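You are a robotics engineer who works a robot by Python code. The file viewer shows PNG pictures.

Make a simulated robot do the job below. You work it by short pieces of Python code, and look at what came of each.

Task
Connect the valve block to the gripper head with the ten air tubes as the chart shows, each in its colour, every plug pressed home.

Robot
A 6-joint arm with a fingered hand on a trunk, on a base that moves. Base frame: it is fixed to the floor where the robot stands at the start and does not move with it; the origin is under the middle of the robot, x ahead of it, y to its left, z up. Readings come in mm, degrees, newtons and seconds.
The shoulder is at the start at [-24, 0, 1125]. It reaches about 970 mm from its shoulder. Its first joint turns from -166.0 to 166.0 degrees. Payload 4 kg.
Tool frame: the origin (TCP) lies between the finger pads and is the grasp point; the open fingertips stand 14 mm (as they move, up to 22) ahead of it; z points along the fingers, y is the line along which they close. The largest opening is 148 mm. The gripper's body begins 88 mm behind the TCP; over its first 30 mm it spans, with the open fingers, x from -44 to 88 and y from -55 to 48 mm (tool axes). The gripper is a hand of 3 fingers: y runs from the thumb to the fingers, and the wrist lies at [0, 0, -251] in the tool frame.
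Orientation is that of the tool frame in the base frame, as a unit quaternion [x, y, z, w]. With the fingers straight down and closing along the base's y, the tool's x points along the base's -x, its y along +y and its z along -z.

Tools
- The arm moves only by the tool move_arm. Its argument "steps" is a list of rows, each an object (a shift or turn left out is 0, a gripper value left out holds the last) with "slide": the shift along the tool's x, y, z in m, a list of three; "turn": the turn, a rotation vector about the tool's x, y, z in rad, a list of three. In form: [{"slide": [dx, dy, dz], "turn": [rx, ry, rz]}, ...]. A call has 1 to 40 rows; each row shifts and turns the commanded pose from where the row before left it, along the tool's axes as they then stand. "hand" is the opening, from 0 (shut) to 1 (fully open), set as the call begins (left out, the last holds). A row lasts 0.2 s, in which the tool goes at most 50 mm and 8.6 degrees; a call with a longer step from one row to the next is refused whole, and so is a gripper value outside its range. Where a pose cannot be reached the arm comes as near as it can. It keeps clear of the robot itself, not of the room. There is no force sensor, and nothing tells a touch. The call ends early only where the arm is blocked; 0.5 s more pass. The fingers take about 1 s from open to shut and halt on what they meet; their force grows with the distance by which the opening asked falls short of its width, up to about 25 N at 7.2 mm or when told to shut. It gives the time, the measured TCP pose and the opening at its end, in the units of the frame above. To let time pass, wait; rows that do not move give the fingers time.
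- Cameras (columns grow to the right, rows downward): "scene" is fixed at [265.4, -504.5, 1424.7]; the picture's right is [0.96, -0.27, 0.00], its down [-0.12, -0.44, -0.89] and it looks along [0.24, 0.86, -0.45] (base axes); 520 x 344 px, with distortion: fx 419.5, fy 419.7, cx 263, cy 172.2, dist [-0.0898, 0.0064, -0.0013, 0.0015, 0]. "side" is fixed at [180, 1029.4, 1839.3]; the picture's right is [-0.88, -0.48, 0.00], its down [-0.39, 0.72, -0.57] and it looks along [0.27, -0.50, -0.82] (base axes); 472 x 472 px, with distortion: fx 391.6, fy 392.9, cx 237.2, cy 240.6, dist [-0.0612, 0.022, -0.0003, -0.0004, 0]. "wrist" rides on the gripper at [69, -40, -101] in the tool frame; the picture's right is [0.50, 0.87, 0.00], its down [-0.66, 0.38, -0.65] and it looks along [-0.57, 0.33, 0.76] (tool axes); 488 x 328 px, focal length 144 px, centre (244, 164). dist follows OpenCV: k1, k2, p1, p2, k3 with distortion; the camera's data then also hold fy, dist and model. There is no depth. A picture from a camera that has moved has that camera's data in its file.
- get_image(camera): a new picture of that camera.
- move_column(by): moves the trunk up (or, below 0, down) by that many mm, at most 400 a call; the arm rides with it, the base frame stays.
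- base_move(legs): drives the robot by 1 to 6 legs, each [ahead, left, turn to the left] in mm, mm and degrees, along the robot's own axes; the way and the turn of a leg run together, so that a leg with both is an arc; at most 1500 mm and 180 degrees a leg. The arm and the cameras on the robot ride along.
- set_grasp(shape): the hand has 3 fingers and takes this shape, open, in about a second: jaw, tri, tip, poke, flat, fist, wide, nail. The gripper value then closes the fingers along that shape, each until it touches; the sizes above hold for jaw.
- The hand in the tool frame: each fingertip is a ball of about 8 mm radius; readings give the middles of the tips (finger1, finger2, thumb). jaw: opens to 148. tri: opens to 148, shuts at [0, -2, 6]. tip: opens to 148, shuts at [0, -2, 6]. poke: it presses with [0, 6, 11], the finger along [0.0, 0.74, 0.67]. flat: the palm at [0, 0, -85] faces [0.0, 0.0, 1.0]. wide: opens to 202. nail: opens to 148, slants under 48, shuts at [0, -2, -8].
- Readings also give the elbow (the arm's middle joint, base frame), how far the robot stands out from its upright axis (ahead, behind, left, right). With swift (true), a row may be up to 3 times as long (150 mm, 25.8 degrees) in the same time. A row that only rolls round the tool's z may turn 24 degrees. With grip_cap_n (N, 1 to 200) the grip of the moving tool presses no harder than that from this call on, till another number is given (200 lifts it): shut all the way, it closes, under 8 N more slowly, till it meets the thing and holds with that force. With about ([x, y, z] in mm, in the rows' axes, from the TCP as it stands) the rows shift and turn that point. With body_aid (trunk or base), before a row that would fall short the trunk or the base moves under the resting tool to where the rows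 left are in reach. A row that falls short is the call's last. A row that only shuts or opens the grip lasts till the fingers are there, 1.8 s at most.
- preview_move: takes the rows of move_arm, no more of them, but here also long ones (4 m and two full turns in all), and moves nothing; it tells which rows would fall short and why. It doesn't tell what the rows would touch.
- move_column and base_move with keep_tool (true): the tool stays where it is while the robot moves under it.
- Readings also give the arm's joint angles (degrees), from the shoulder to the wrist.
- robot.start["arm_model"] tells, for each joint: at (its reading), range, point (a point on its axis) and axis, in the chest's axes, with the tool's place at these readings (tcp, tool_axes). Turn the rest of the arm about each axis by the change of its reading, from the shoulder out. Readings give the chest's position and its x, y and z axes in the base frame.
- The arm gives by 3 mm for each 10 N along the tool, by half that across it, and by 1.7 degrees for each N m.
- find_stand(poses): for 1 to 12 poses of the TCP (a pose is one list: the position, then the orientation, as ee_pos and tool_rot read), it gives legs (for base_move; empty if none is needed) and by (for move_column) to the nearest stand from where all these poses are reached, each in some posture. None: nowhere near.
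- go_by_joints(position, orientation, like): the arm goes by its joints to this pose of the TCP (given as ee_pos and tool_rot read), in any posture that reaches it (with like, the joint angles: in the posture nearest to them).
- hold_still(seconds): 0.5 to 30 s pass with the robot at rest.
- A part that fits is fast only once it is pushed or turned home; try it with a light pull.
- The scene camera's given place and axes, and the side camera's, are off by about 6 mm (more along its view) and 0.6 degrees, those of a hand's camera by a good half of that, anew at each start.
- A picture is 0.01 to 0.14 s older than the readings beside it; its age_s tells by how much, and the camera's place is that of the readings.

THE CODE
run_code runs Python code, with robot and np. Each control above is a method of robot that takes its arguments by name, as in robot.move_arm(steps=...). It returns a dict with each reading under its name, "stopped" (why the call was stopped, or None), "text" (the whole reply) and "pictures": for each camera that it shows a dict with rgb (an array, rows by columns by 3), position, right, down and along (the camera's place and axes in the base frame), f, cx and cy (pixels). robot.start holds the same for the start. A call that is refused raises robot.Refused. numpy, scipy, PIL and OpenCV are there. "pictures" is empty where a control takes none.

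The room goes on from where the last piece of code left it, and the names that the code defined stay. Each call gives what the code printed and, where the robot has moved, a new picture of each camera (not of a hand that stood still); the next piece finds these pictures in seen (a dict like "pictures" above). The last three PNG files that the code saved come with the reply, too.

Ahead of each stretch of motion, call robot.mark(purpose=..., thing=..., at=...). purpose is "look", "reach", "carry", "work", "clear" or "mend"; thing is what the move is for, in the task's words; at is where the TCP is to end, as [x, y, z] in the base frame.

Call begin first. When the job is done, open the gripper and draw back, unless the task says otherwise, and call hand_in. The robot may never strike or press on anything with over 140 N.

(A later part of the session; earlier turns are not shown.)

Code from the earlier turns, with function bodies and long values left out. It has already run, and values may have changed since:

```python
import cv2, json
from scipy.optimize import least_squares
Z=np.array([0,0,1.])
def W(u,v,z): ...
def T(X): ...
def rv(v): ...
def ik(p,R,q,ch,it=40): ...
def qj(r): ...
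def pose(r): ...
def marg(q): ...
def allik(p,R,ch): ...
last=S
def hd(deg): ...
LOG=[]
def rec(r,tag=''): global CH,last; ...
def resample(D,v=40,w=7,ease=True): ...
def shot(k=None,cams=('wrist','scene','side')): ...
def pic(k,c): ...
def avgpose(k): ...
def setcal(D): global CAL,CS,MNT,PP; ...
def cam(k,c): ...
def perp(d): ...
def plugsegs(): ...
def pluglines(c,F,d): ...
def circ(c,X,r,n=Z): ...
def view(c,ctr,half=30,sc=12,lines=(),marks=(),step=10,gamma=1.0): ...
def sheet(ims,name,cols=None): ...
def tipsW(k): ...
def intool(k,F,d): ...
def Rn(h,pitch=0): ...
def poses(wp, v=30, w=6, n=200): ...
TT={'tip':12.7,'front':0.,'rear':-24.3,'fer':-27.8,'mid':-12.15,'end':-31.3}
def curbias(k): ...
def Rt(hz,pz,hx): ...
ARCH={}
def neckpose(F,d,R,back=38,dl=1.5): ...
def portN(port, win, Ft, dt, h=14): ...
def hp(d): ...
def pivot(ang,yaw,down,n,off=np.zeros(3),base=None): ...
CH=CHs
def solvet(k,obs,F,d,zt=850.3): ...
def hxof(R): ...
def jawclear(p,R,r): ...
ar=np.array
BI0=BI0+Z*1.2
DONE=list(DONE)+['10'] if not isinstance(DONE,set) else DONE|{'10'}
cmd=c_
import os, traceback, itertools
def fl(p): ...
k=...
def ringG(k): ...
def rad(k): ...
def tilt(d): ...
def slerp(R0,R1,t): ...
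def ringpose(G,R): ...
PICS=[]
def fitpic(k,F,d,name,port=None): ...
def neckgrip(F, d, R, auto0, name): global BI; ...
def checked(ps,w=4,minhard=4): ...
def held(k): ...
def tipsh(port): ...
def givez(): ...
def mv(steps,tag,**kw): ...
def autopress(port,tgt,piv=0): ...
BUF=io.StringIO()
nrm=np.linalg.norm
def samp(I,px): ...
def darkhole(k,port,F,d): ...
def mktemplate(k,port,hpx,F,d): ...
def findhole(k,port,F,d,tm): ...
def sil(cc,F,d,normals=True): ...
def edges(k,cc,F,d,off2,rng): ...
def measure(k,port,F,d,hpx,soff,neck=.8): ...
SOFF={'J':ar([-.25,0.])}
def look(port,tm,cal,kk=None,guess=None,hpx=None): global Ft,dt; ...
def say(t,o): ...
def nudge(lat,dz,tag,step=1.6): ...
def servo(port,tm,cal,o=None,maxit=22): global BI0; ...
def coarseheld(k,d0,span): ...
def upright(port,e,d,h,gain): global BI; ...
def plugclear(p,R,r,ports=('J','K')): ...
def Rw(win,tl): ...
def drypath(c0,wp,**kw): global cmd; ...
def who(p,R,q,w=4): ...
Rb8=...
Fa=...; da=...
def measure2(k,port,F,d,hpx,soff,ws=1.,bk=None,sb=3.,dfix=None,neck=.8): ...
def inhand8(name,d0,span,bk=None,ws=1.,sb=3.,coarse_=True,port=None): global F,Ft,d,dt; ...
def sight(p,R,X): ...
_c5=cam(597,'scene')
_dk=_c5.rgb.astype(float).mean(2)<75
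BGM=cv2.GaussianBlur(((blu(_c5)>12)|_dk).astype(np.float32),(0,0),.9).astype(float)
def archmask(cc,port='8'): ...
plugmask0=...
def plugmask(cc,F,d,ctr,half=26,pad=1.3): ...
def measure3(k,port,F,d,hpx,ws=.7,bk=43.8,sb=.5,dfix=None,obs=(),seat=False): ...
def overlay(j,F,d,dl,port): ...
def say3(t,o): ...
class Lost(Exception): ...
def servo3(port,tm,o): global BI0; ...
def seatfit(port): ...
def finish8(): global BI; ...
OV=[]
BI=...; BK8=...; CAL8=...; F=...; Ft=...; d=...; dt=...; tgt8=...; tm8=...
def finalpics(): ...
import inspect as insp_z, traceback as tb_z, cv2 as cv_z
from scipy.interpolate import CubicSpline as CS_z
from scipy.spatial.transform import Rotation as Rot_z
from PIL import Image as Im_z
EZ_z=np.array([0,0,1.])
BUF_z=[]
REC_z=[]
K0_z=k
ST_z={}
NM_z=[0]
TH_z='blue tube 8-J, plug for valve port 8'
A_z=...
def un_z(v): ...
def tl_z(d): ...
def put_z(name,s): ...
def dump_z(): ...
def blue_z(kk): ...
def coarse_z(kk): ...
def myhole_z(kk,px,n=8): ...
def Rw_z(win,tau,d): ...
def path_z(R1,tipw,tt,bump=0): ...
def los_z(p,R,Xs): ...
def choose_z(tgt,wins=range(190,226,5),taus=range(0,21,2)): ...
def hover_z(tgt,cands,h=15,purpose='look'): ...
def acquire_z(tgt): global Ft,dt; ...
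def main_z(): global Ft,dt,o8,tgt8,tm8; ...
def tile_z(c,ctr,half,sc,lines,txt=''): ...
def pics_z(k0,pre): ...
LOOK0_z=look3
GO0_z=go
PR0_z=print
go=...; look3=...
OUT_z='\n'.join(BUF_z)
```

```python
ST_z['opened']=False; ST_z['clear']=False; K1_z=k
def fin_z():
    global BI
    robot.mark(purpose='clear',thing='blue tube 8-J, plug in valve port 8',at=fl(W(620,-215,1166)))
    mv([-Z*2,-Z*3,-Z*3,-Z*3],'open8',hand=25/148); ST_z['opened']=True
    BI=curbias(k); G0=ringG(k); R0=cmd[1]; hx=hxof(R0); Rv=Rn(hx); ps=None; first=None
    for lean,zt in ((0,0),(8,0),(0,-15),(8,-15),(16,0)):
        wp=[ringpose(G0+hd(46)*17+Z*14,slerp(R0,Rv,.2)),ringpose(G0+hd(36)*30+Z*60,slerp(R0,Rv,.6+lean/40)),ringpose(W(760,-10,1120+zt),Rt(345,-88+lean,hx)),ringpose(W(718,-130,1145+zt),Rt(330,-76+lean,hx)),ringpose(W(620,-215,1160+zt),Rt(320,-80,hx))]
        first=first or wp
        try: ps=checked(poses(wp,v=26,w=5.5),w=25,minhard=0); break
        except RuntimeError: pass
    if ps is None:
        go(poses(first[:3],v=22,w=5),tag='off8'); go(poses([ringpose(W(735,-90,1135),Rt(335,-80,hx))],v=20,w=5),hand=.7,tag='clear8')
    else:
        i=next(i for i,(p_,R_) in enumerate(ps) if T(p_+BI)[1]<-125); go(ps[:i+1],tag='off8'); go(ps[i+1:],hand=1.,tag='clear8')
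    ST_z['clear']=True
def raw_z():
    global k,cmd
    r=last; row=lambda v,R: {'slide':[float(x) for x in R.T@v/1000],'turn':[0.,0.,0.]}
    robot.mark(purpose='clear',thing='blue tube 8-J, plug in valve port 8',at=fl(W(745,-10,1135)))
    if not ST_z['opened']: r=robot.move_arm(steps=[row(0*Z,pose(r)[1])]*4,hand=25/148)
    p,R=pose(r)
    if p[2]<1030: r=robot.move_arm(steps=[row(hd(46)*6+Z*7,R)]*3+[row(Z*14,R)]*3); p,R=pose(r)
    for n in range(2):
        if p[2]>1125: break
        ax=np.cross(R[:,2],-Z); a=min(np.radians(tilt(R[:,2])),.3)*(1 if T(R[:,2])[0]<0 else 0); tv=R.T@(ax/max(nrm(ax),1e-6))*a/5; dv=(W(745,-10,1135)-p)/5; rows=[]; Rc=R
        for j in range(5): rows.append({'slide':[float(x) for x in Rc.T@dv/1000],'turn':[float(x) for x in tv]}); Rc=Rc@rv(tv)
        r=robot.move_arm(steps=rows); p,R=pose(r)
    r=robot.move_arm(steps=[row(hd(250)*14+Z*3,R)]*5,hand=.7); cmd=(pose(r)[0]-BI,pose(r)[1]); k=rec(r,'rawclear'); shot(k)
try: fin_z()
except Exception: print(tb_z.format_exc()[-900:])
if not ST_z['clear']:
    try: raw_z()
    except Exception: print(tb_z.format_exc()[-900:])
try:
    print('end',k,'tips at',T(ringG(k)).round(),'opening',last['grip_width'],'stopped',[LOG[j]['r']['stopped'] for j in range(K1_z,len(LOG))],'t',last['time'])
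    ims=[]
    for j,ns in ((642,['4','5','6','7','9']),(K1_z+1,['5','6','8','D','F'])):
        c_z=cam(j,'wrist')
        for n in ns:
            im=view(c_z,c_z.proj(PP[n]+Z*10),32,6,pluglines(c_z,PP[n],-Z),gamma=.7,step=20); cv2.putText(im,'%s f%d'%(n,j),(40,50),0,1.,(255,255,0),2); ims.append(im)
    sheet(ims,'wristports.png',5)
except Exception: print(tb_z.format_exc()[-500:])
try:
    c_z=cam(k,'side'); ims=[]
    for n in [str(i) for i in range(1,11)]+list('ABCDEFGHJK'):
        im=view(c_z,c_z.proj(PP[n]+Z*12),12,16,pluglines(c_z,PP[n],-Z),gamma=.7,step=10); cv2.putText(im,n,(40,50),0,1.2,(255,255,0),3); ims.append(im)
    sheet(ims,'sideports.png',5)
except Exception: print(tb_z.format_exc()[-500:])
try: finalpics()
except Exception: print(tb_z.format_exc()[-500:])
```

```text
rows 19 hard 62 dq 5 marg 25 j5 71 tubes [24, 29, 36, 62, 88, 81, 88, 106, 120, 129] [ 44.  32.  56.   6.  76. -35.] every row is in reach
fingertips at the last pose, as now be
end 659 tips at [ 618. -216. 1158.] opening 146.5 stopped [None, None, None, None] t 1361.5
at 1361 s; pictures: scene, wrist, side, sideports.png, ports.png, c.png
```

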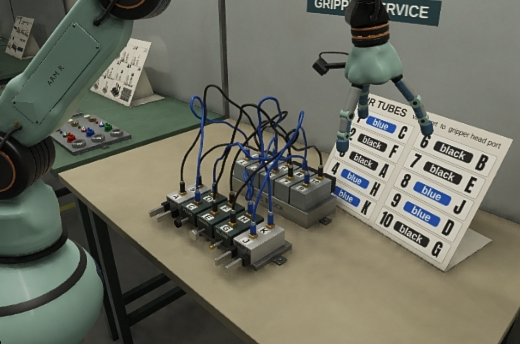

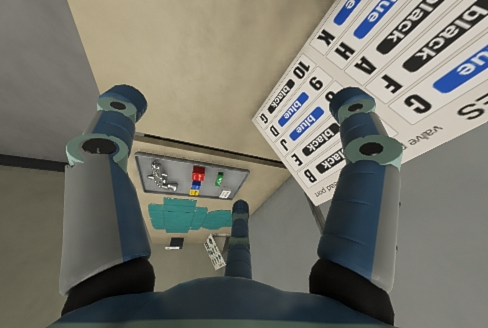

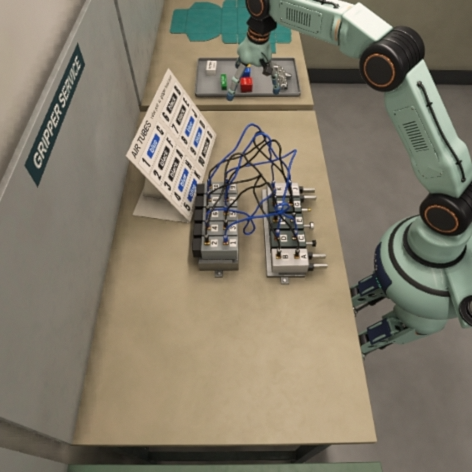

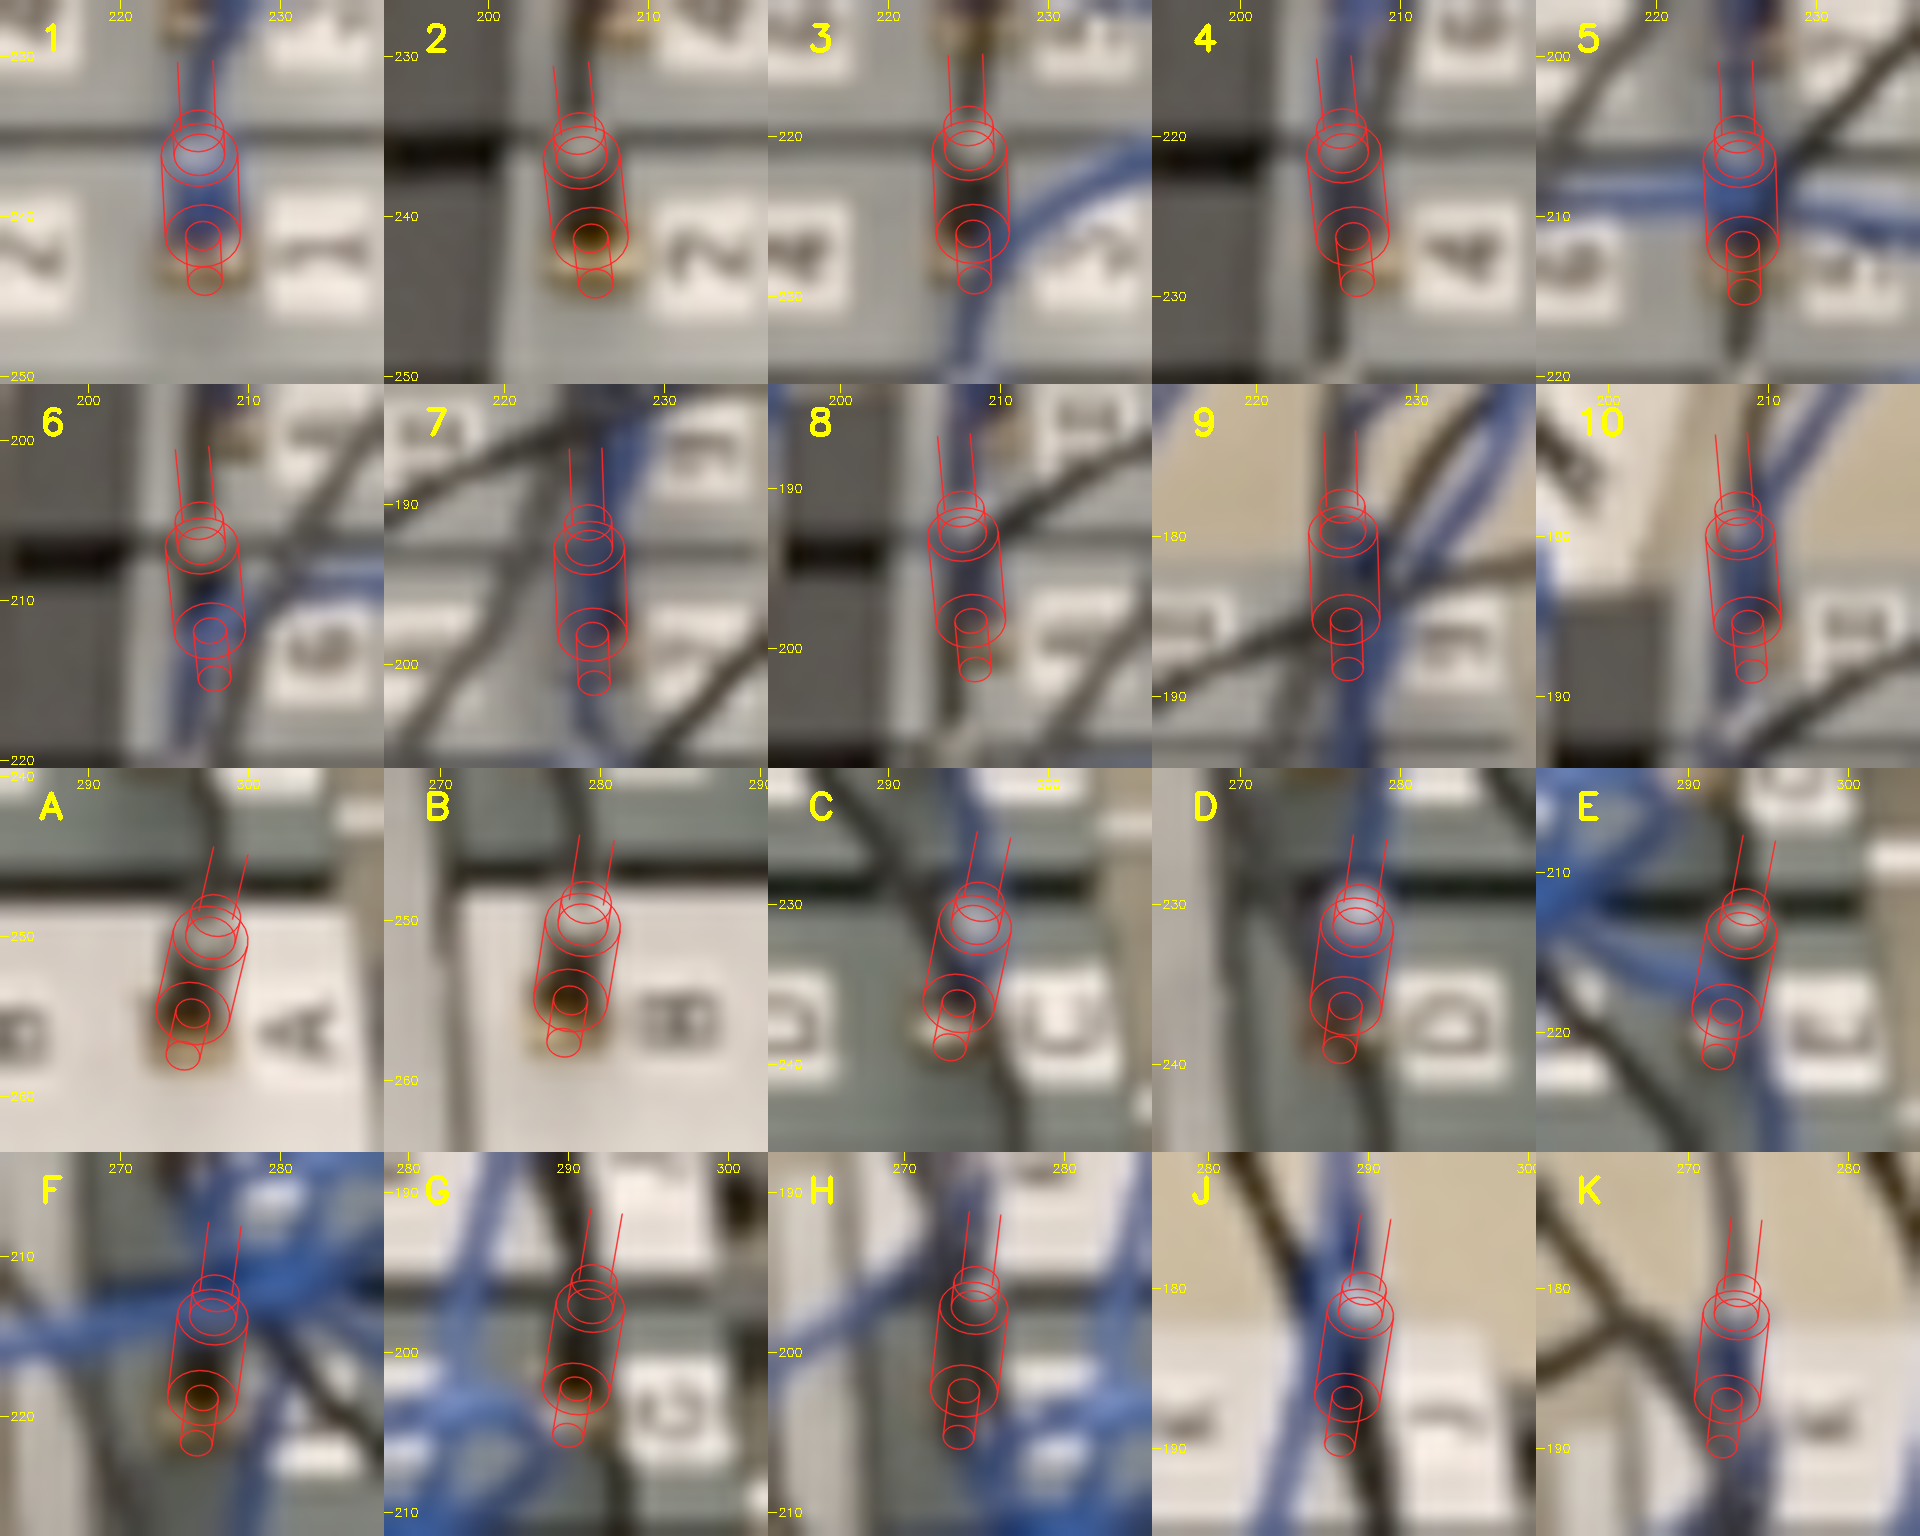

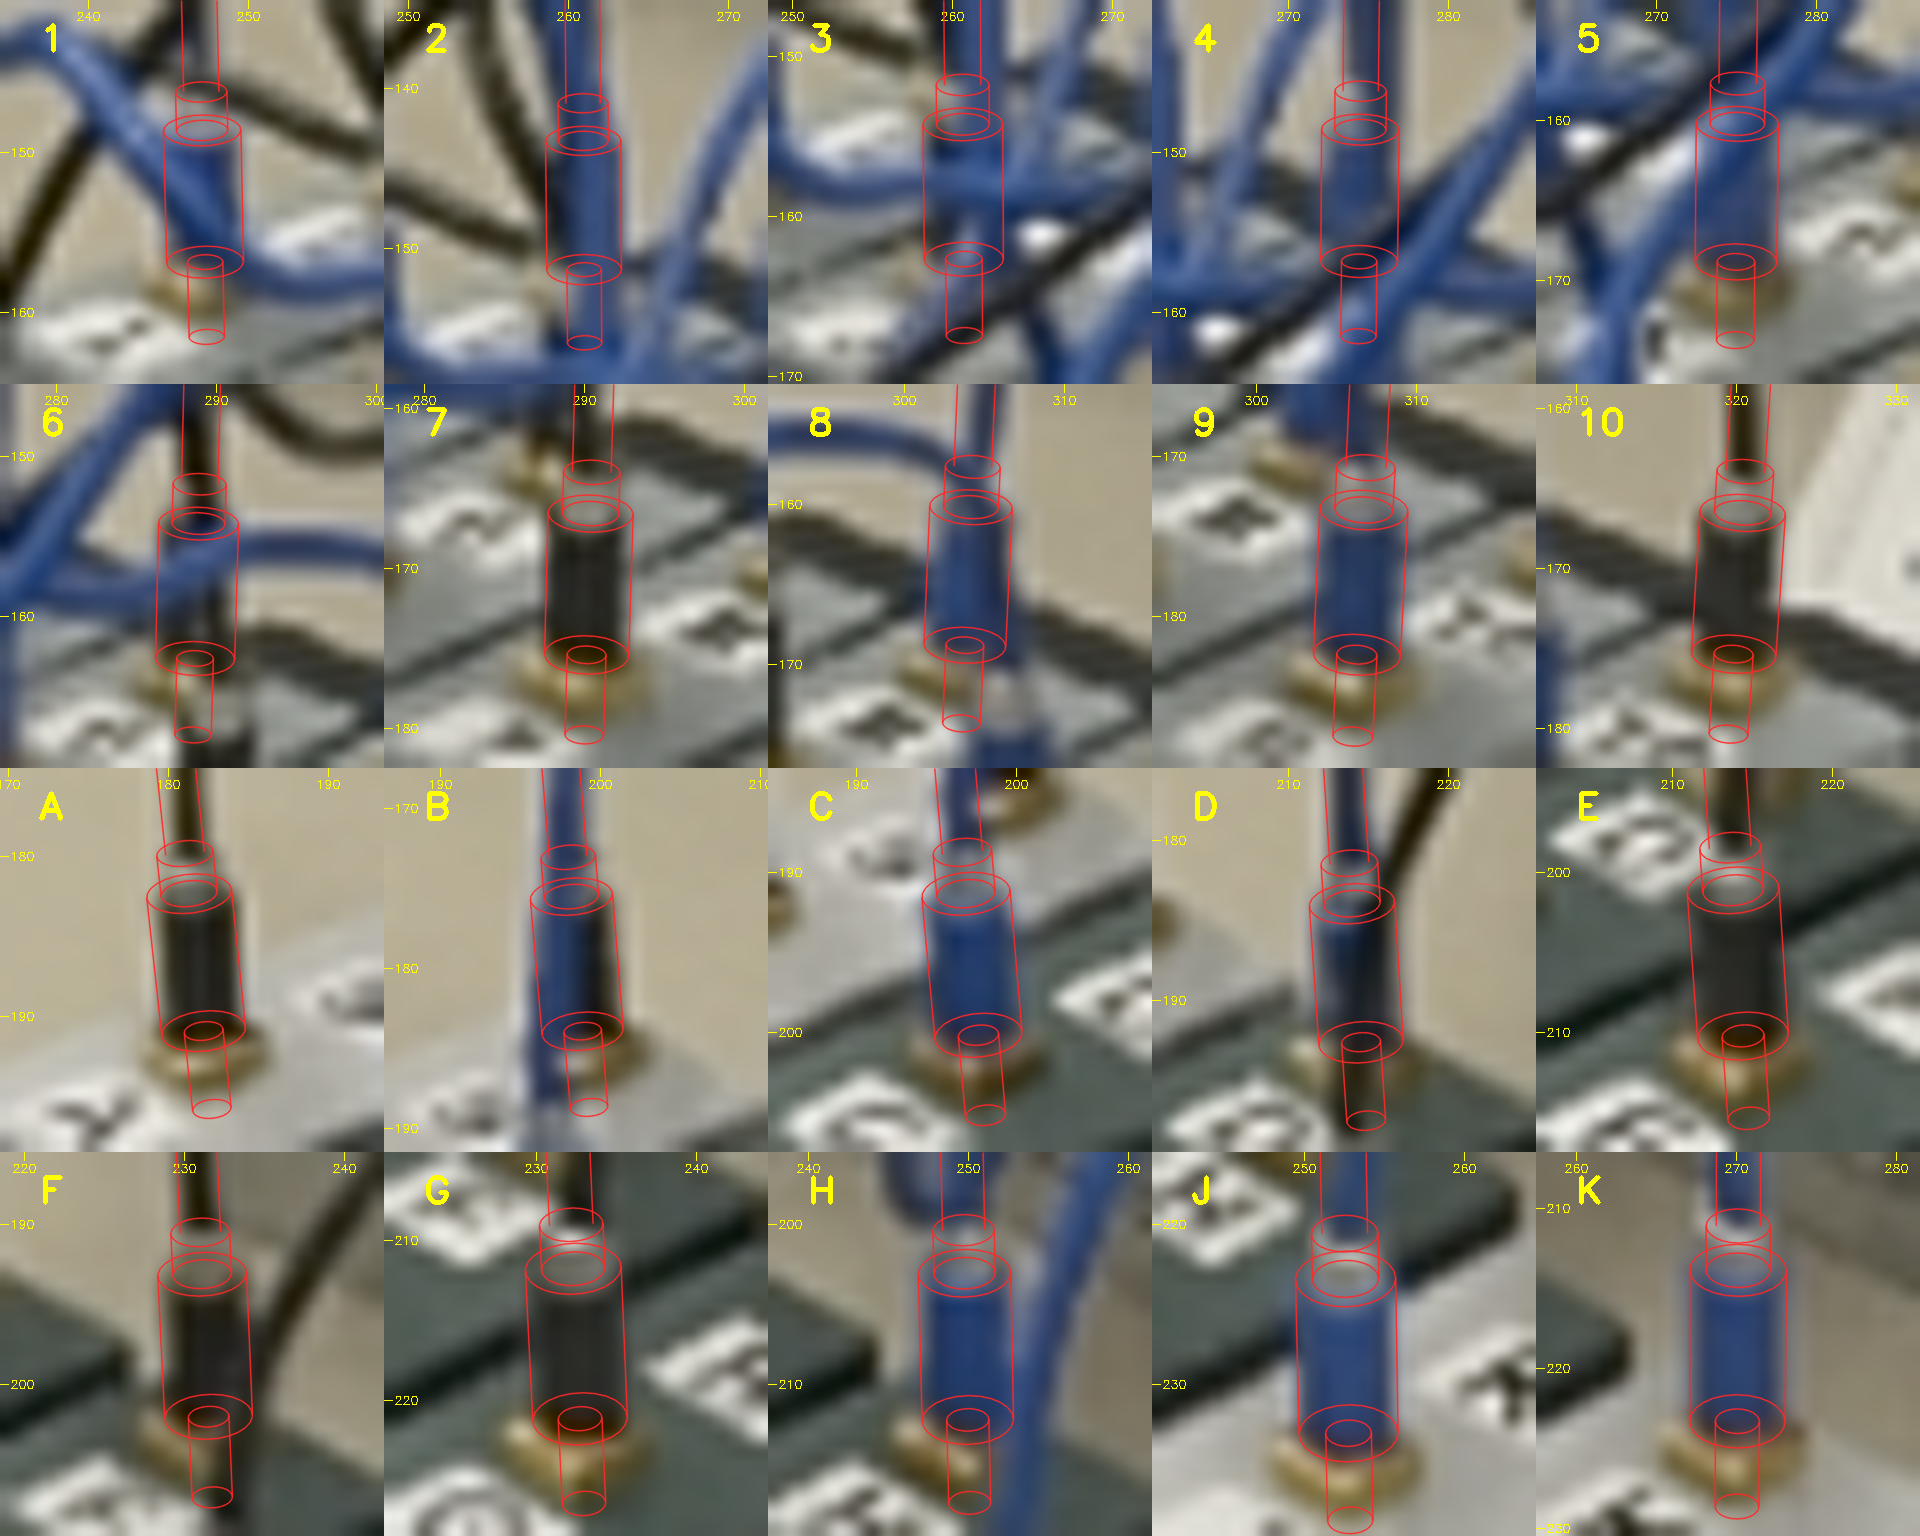

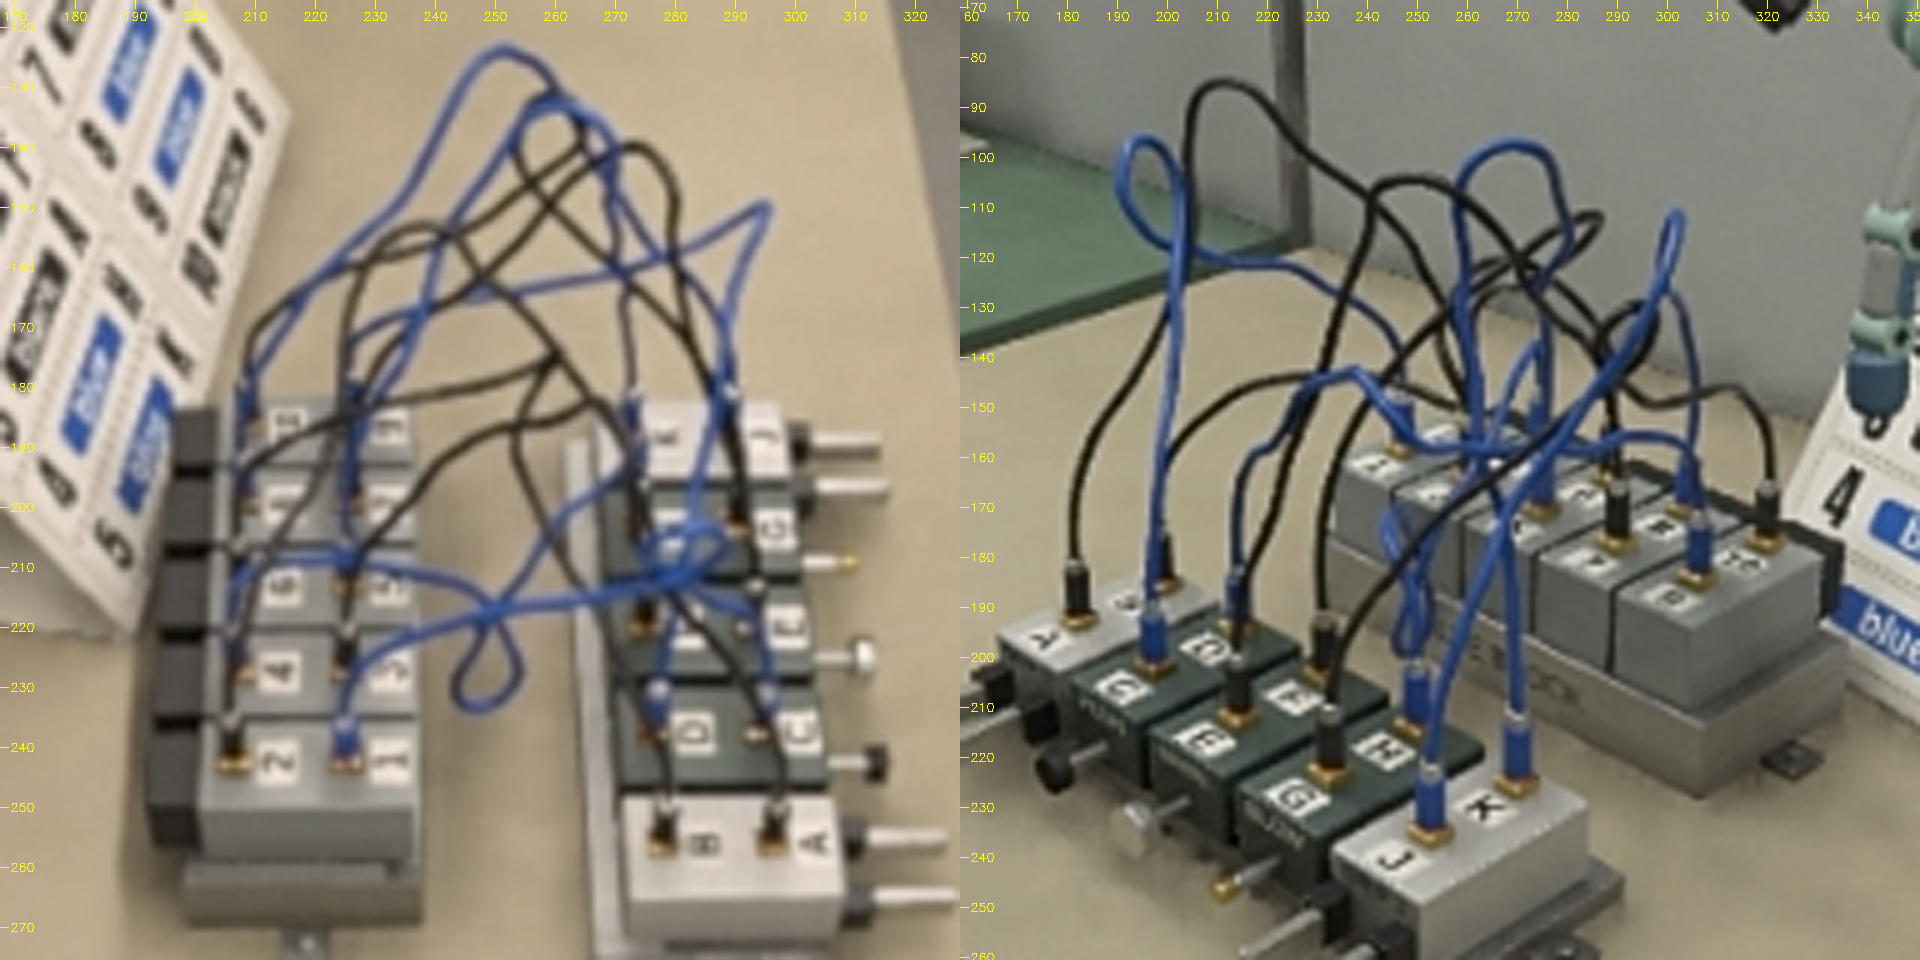

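View /workdir/runs/start0/wristports.png

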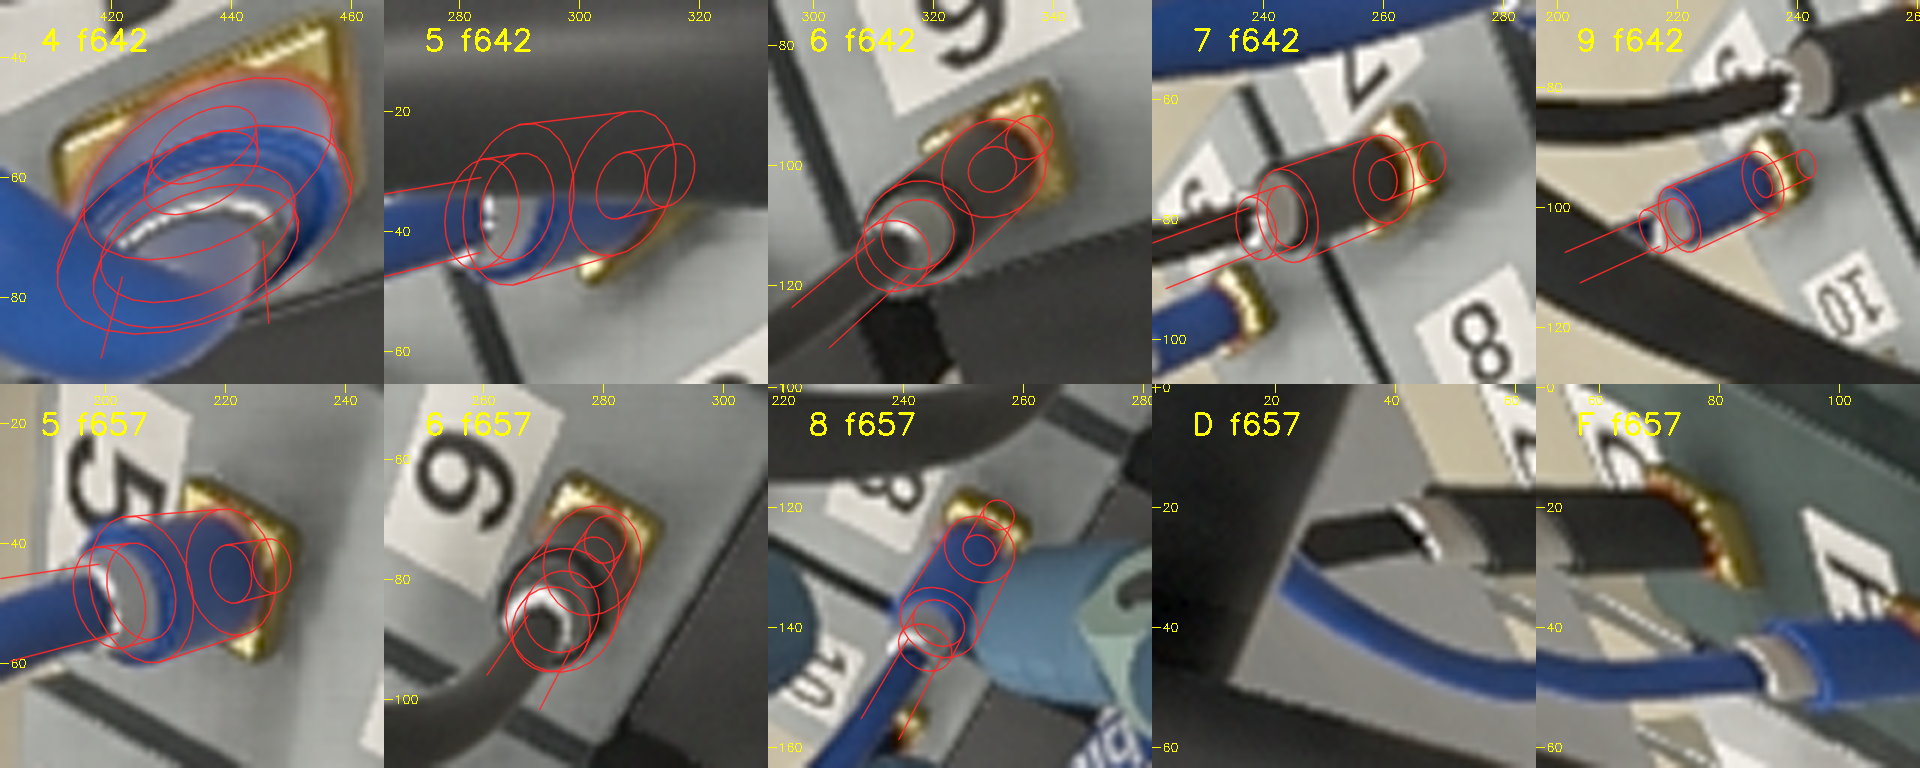

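Request:
hand_in()

```text
Handed in.
```

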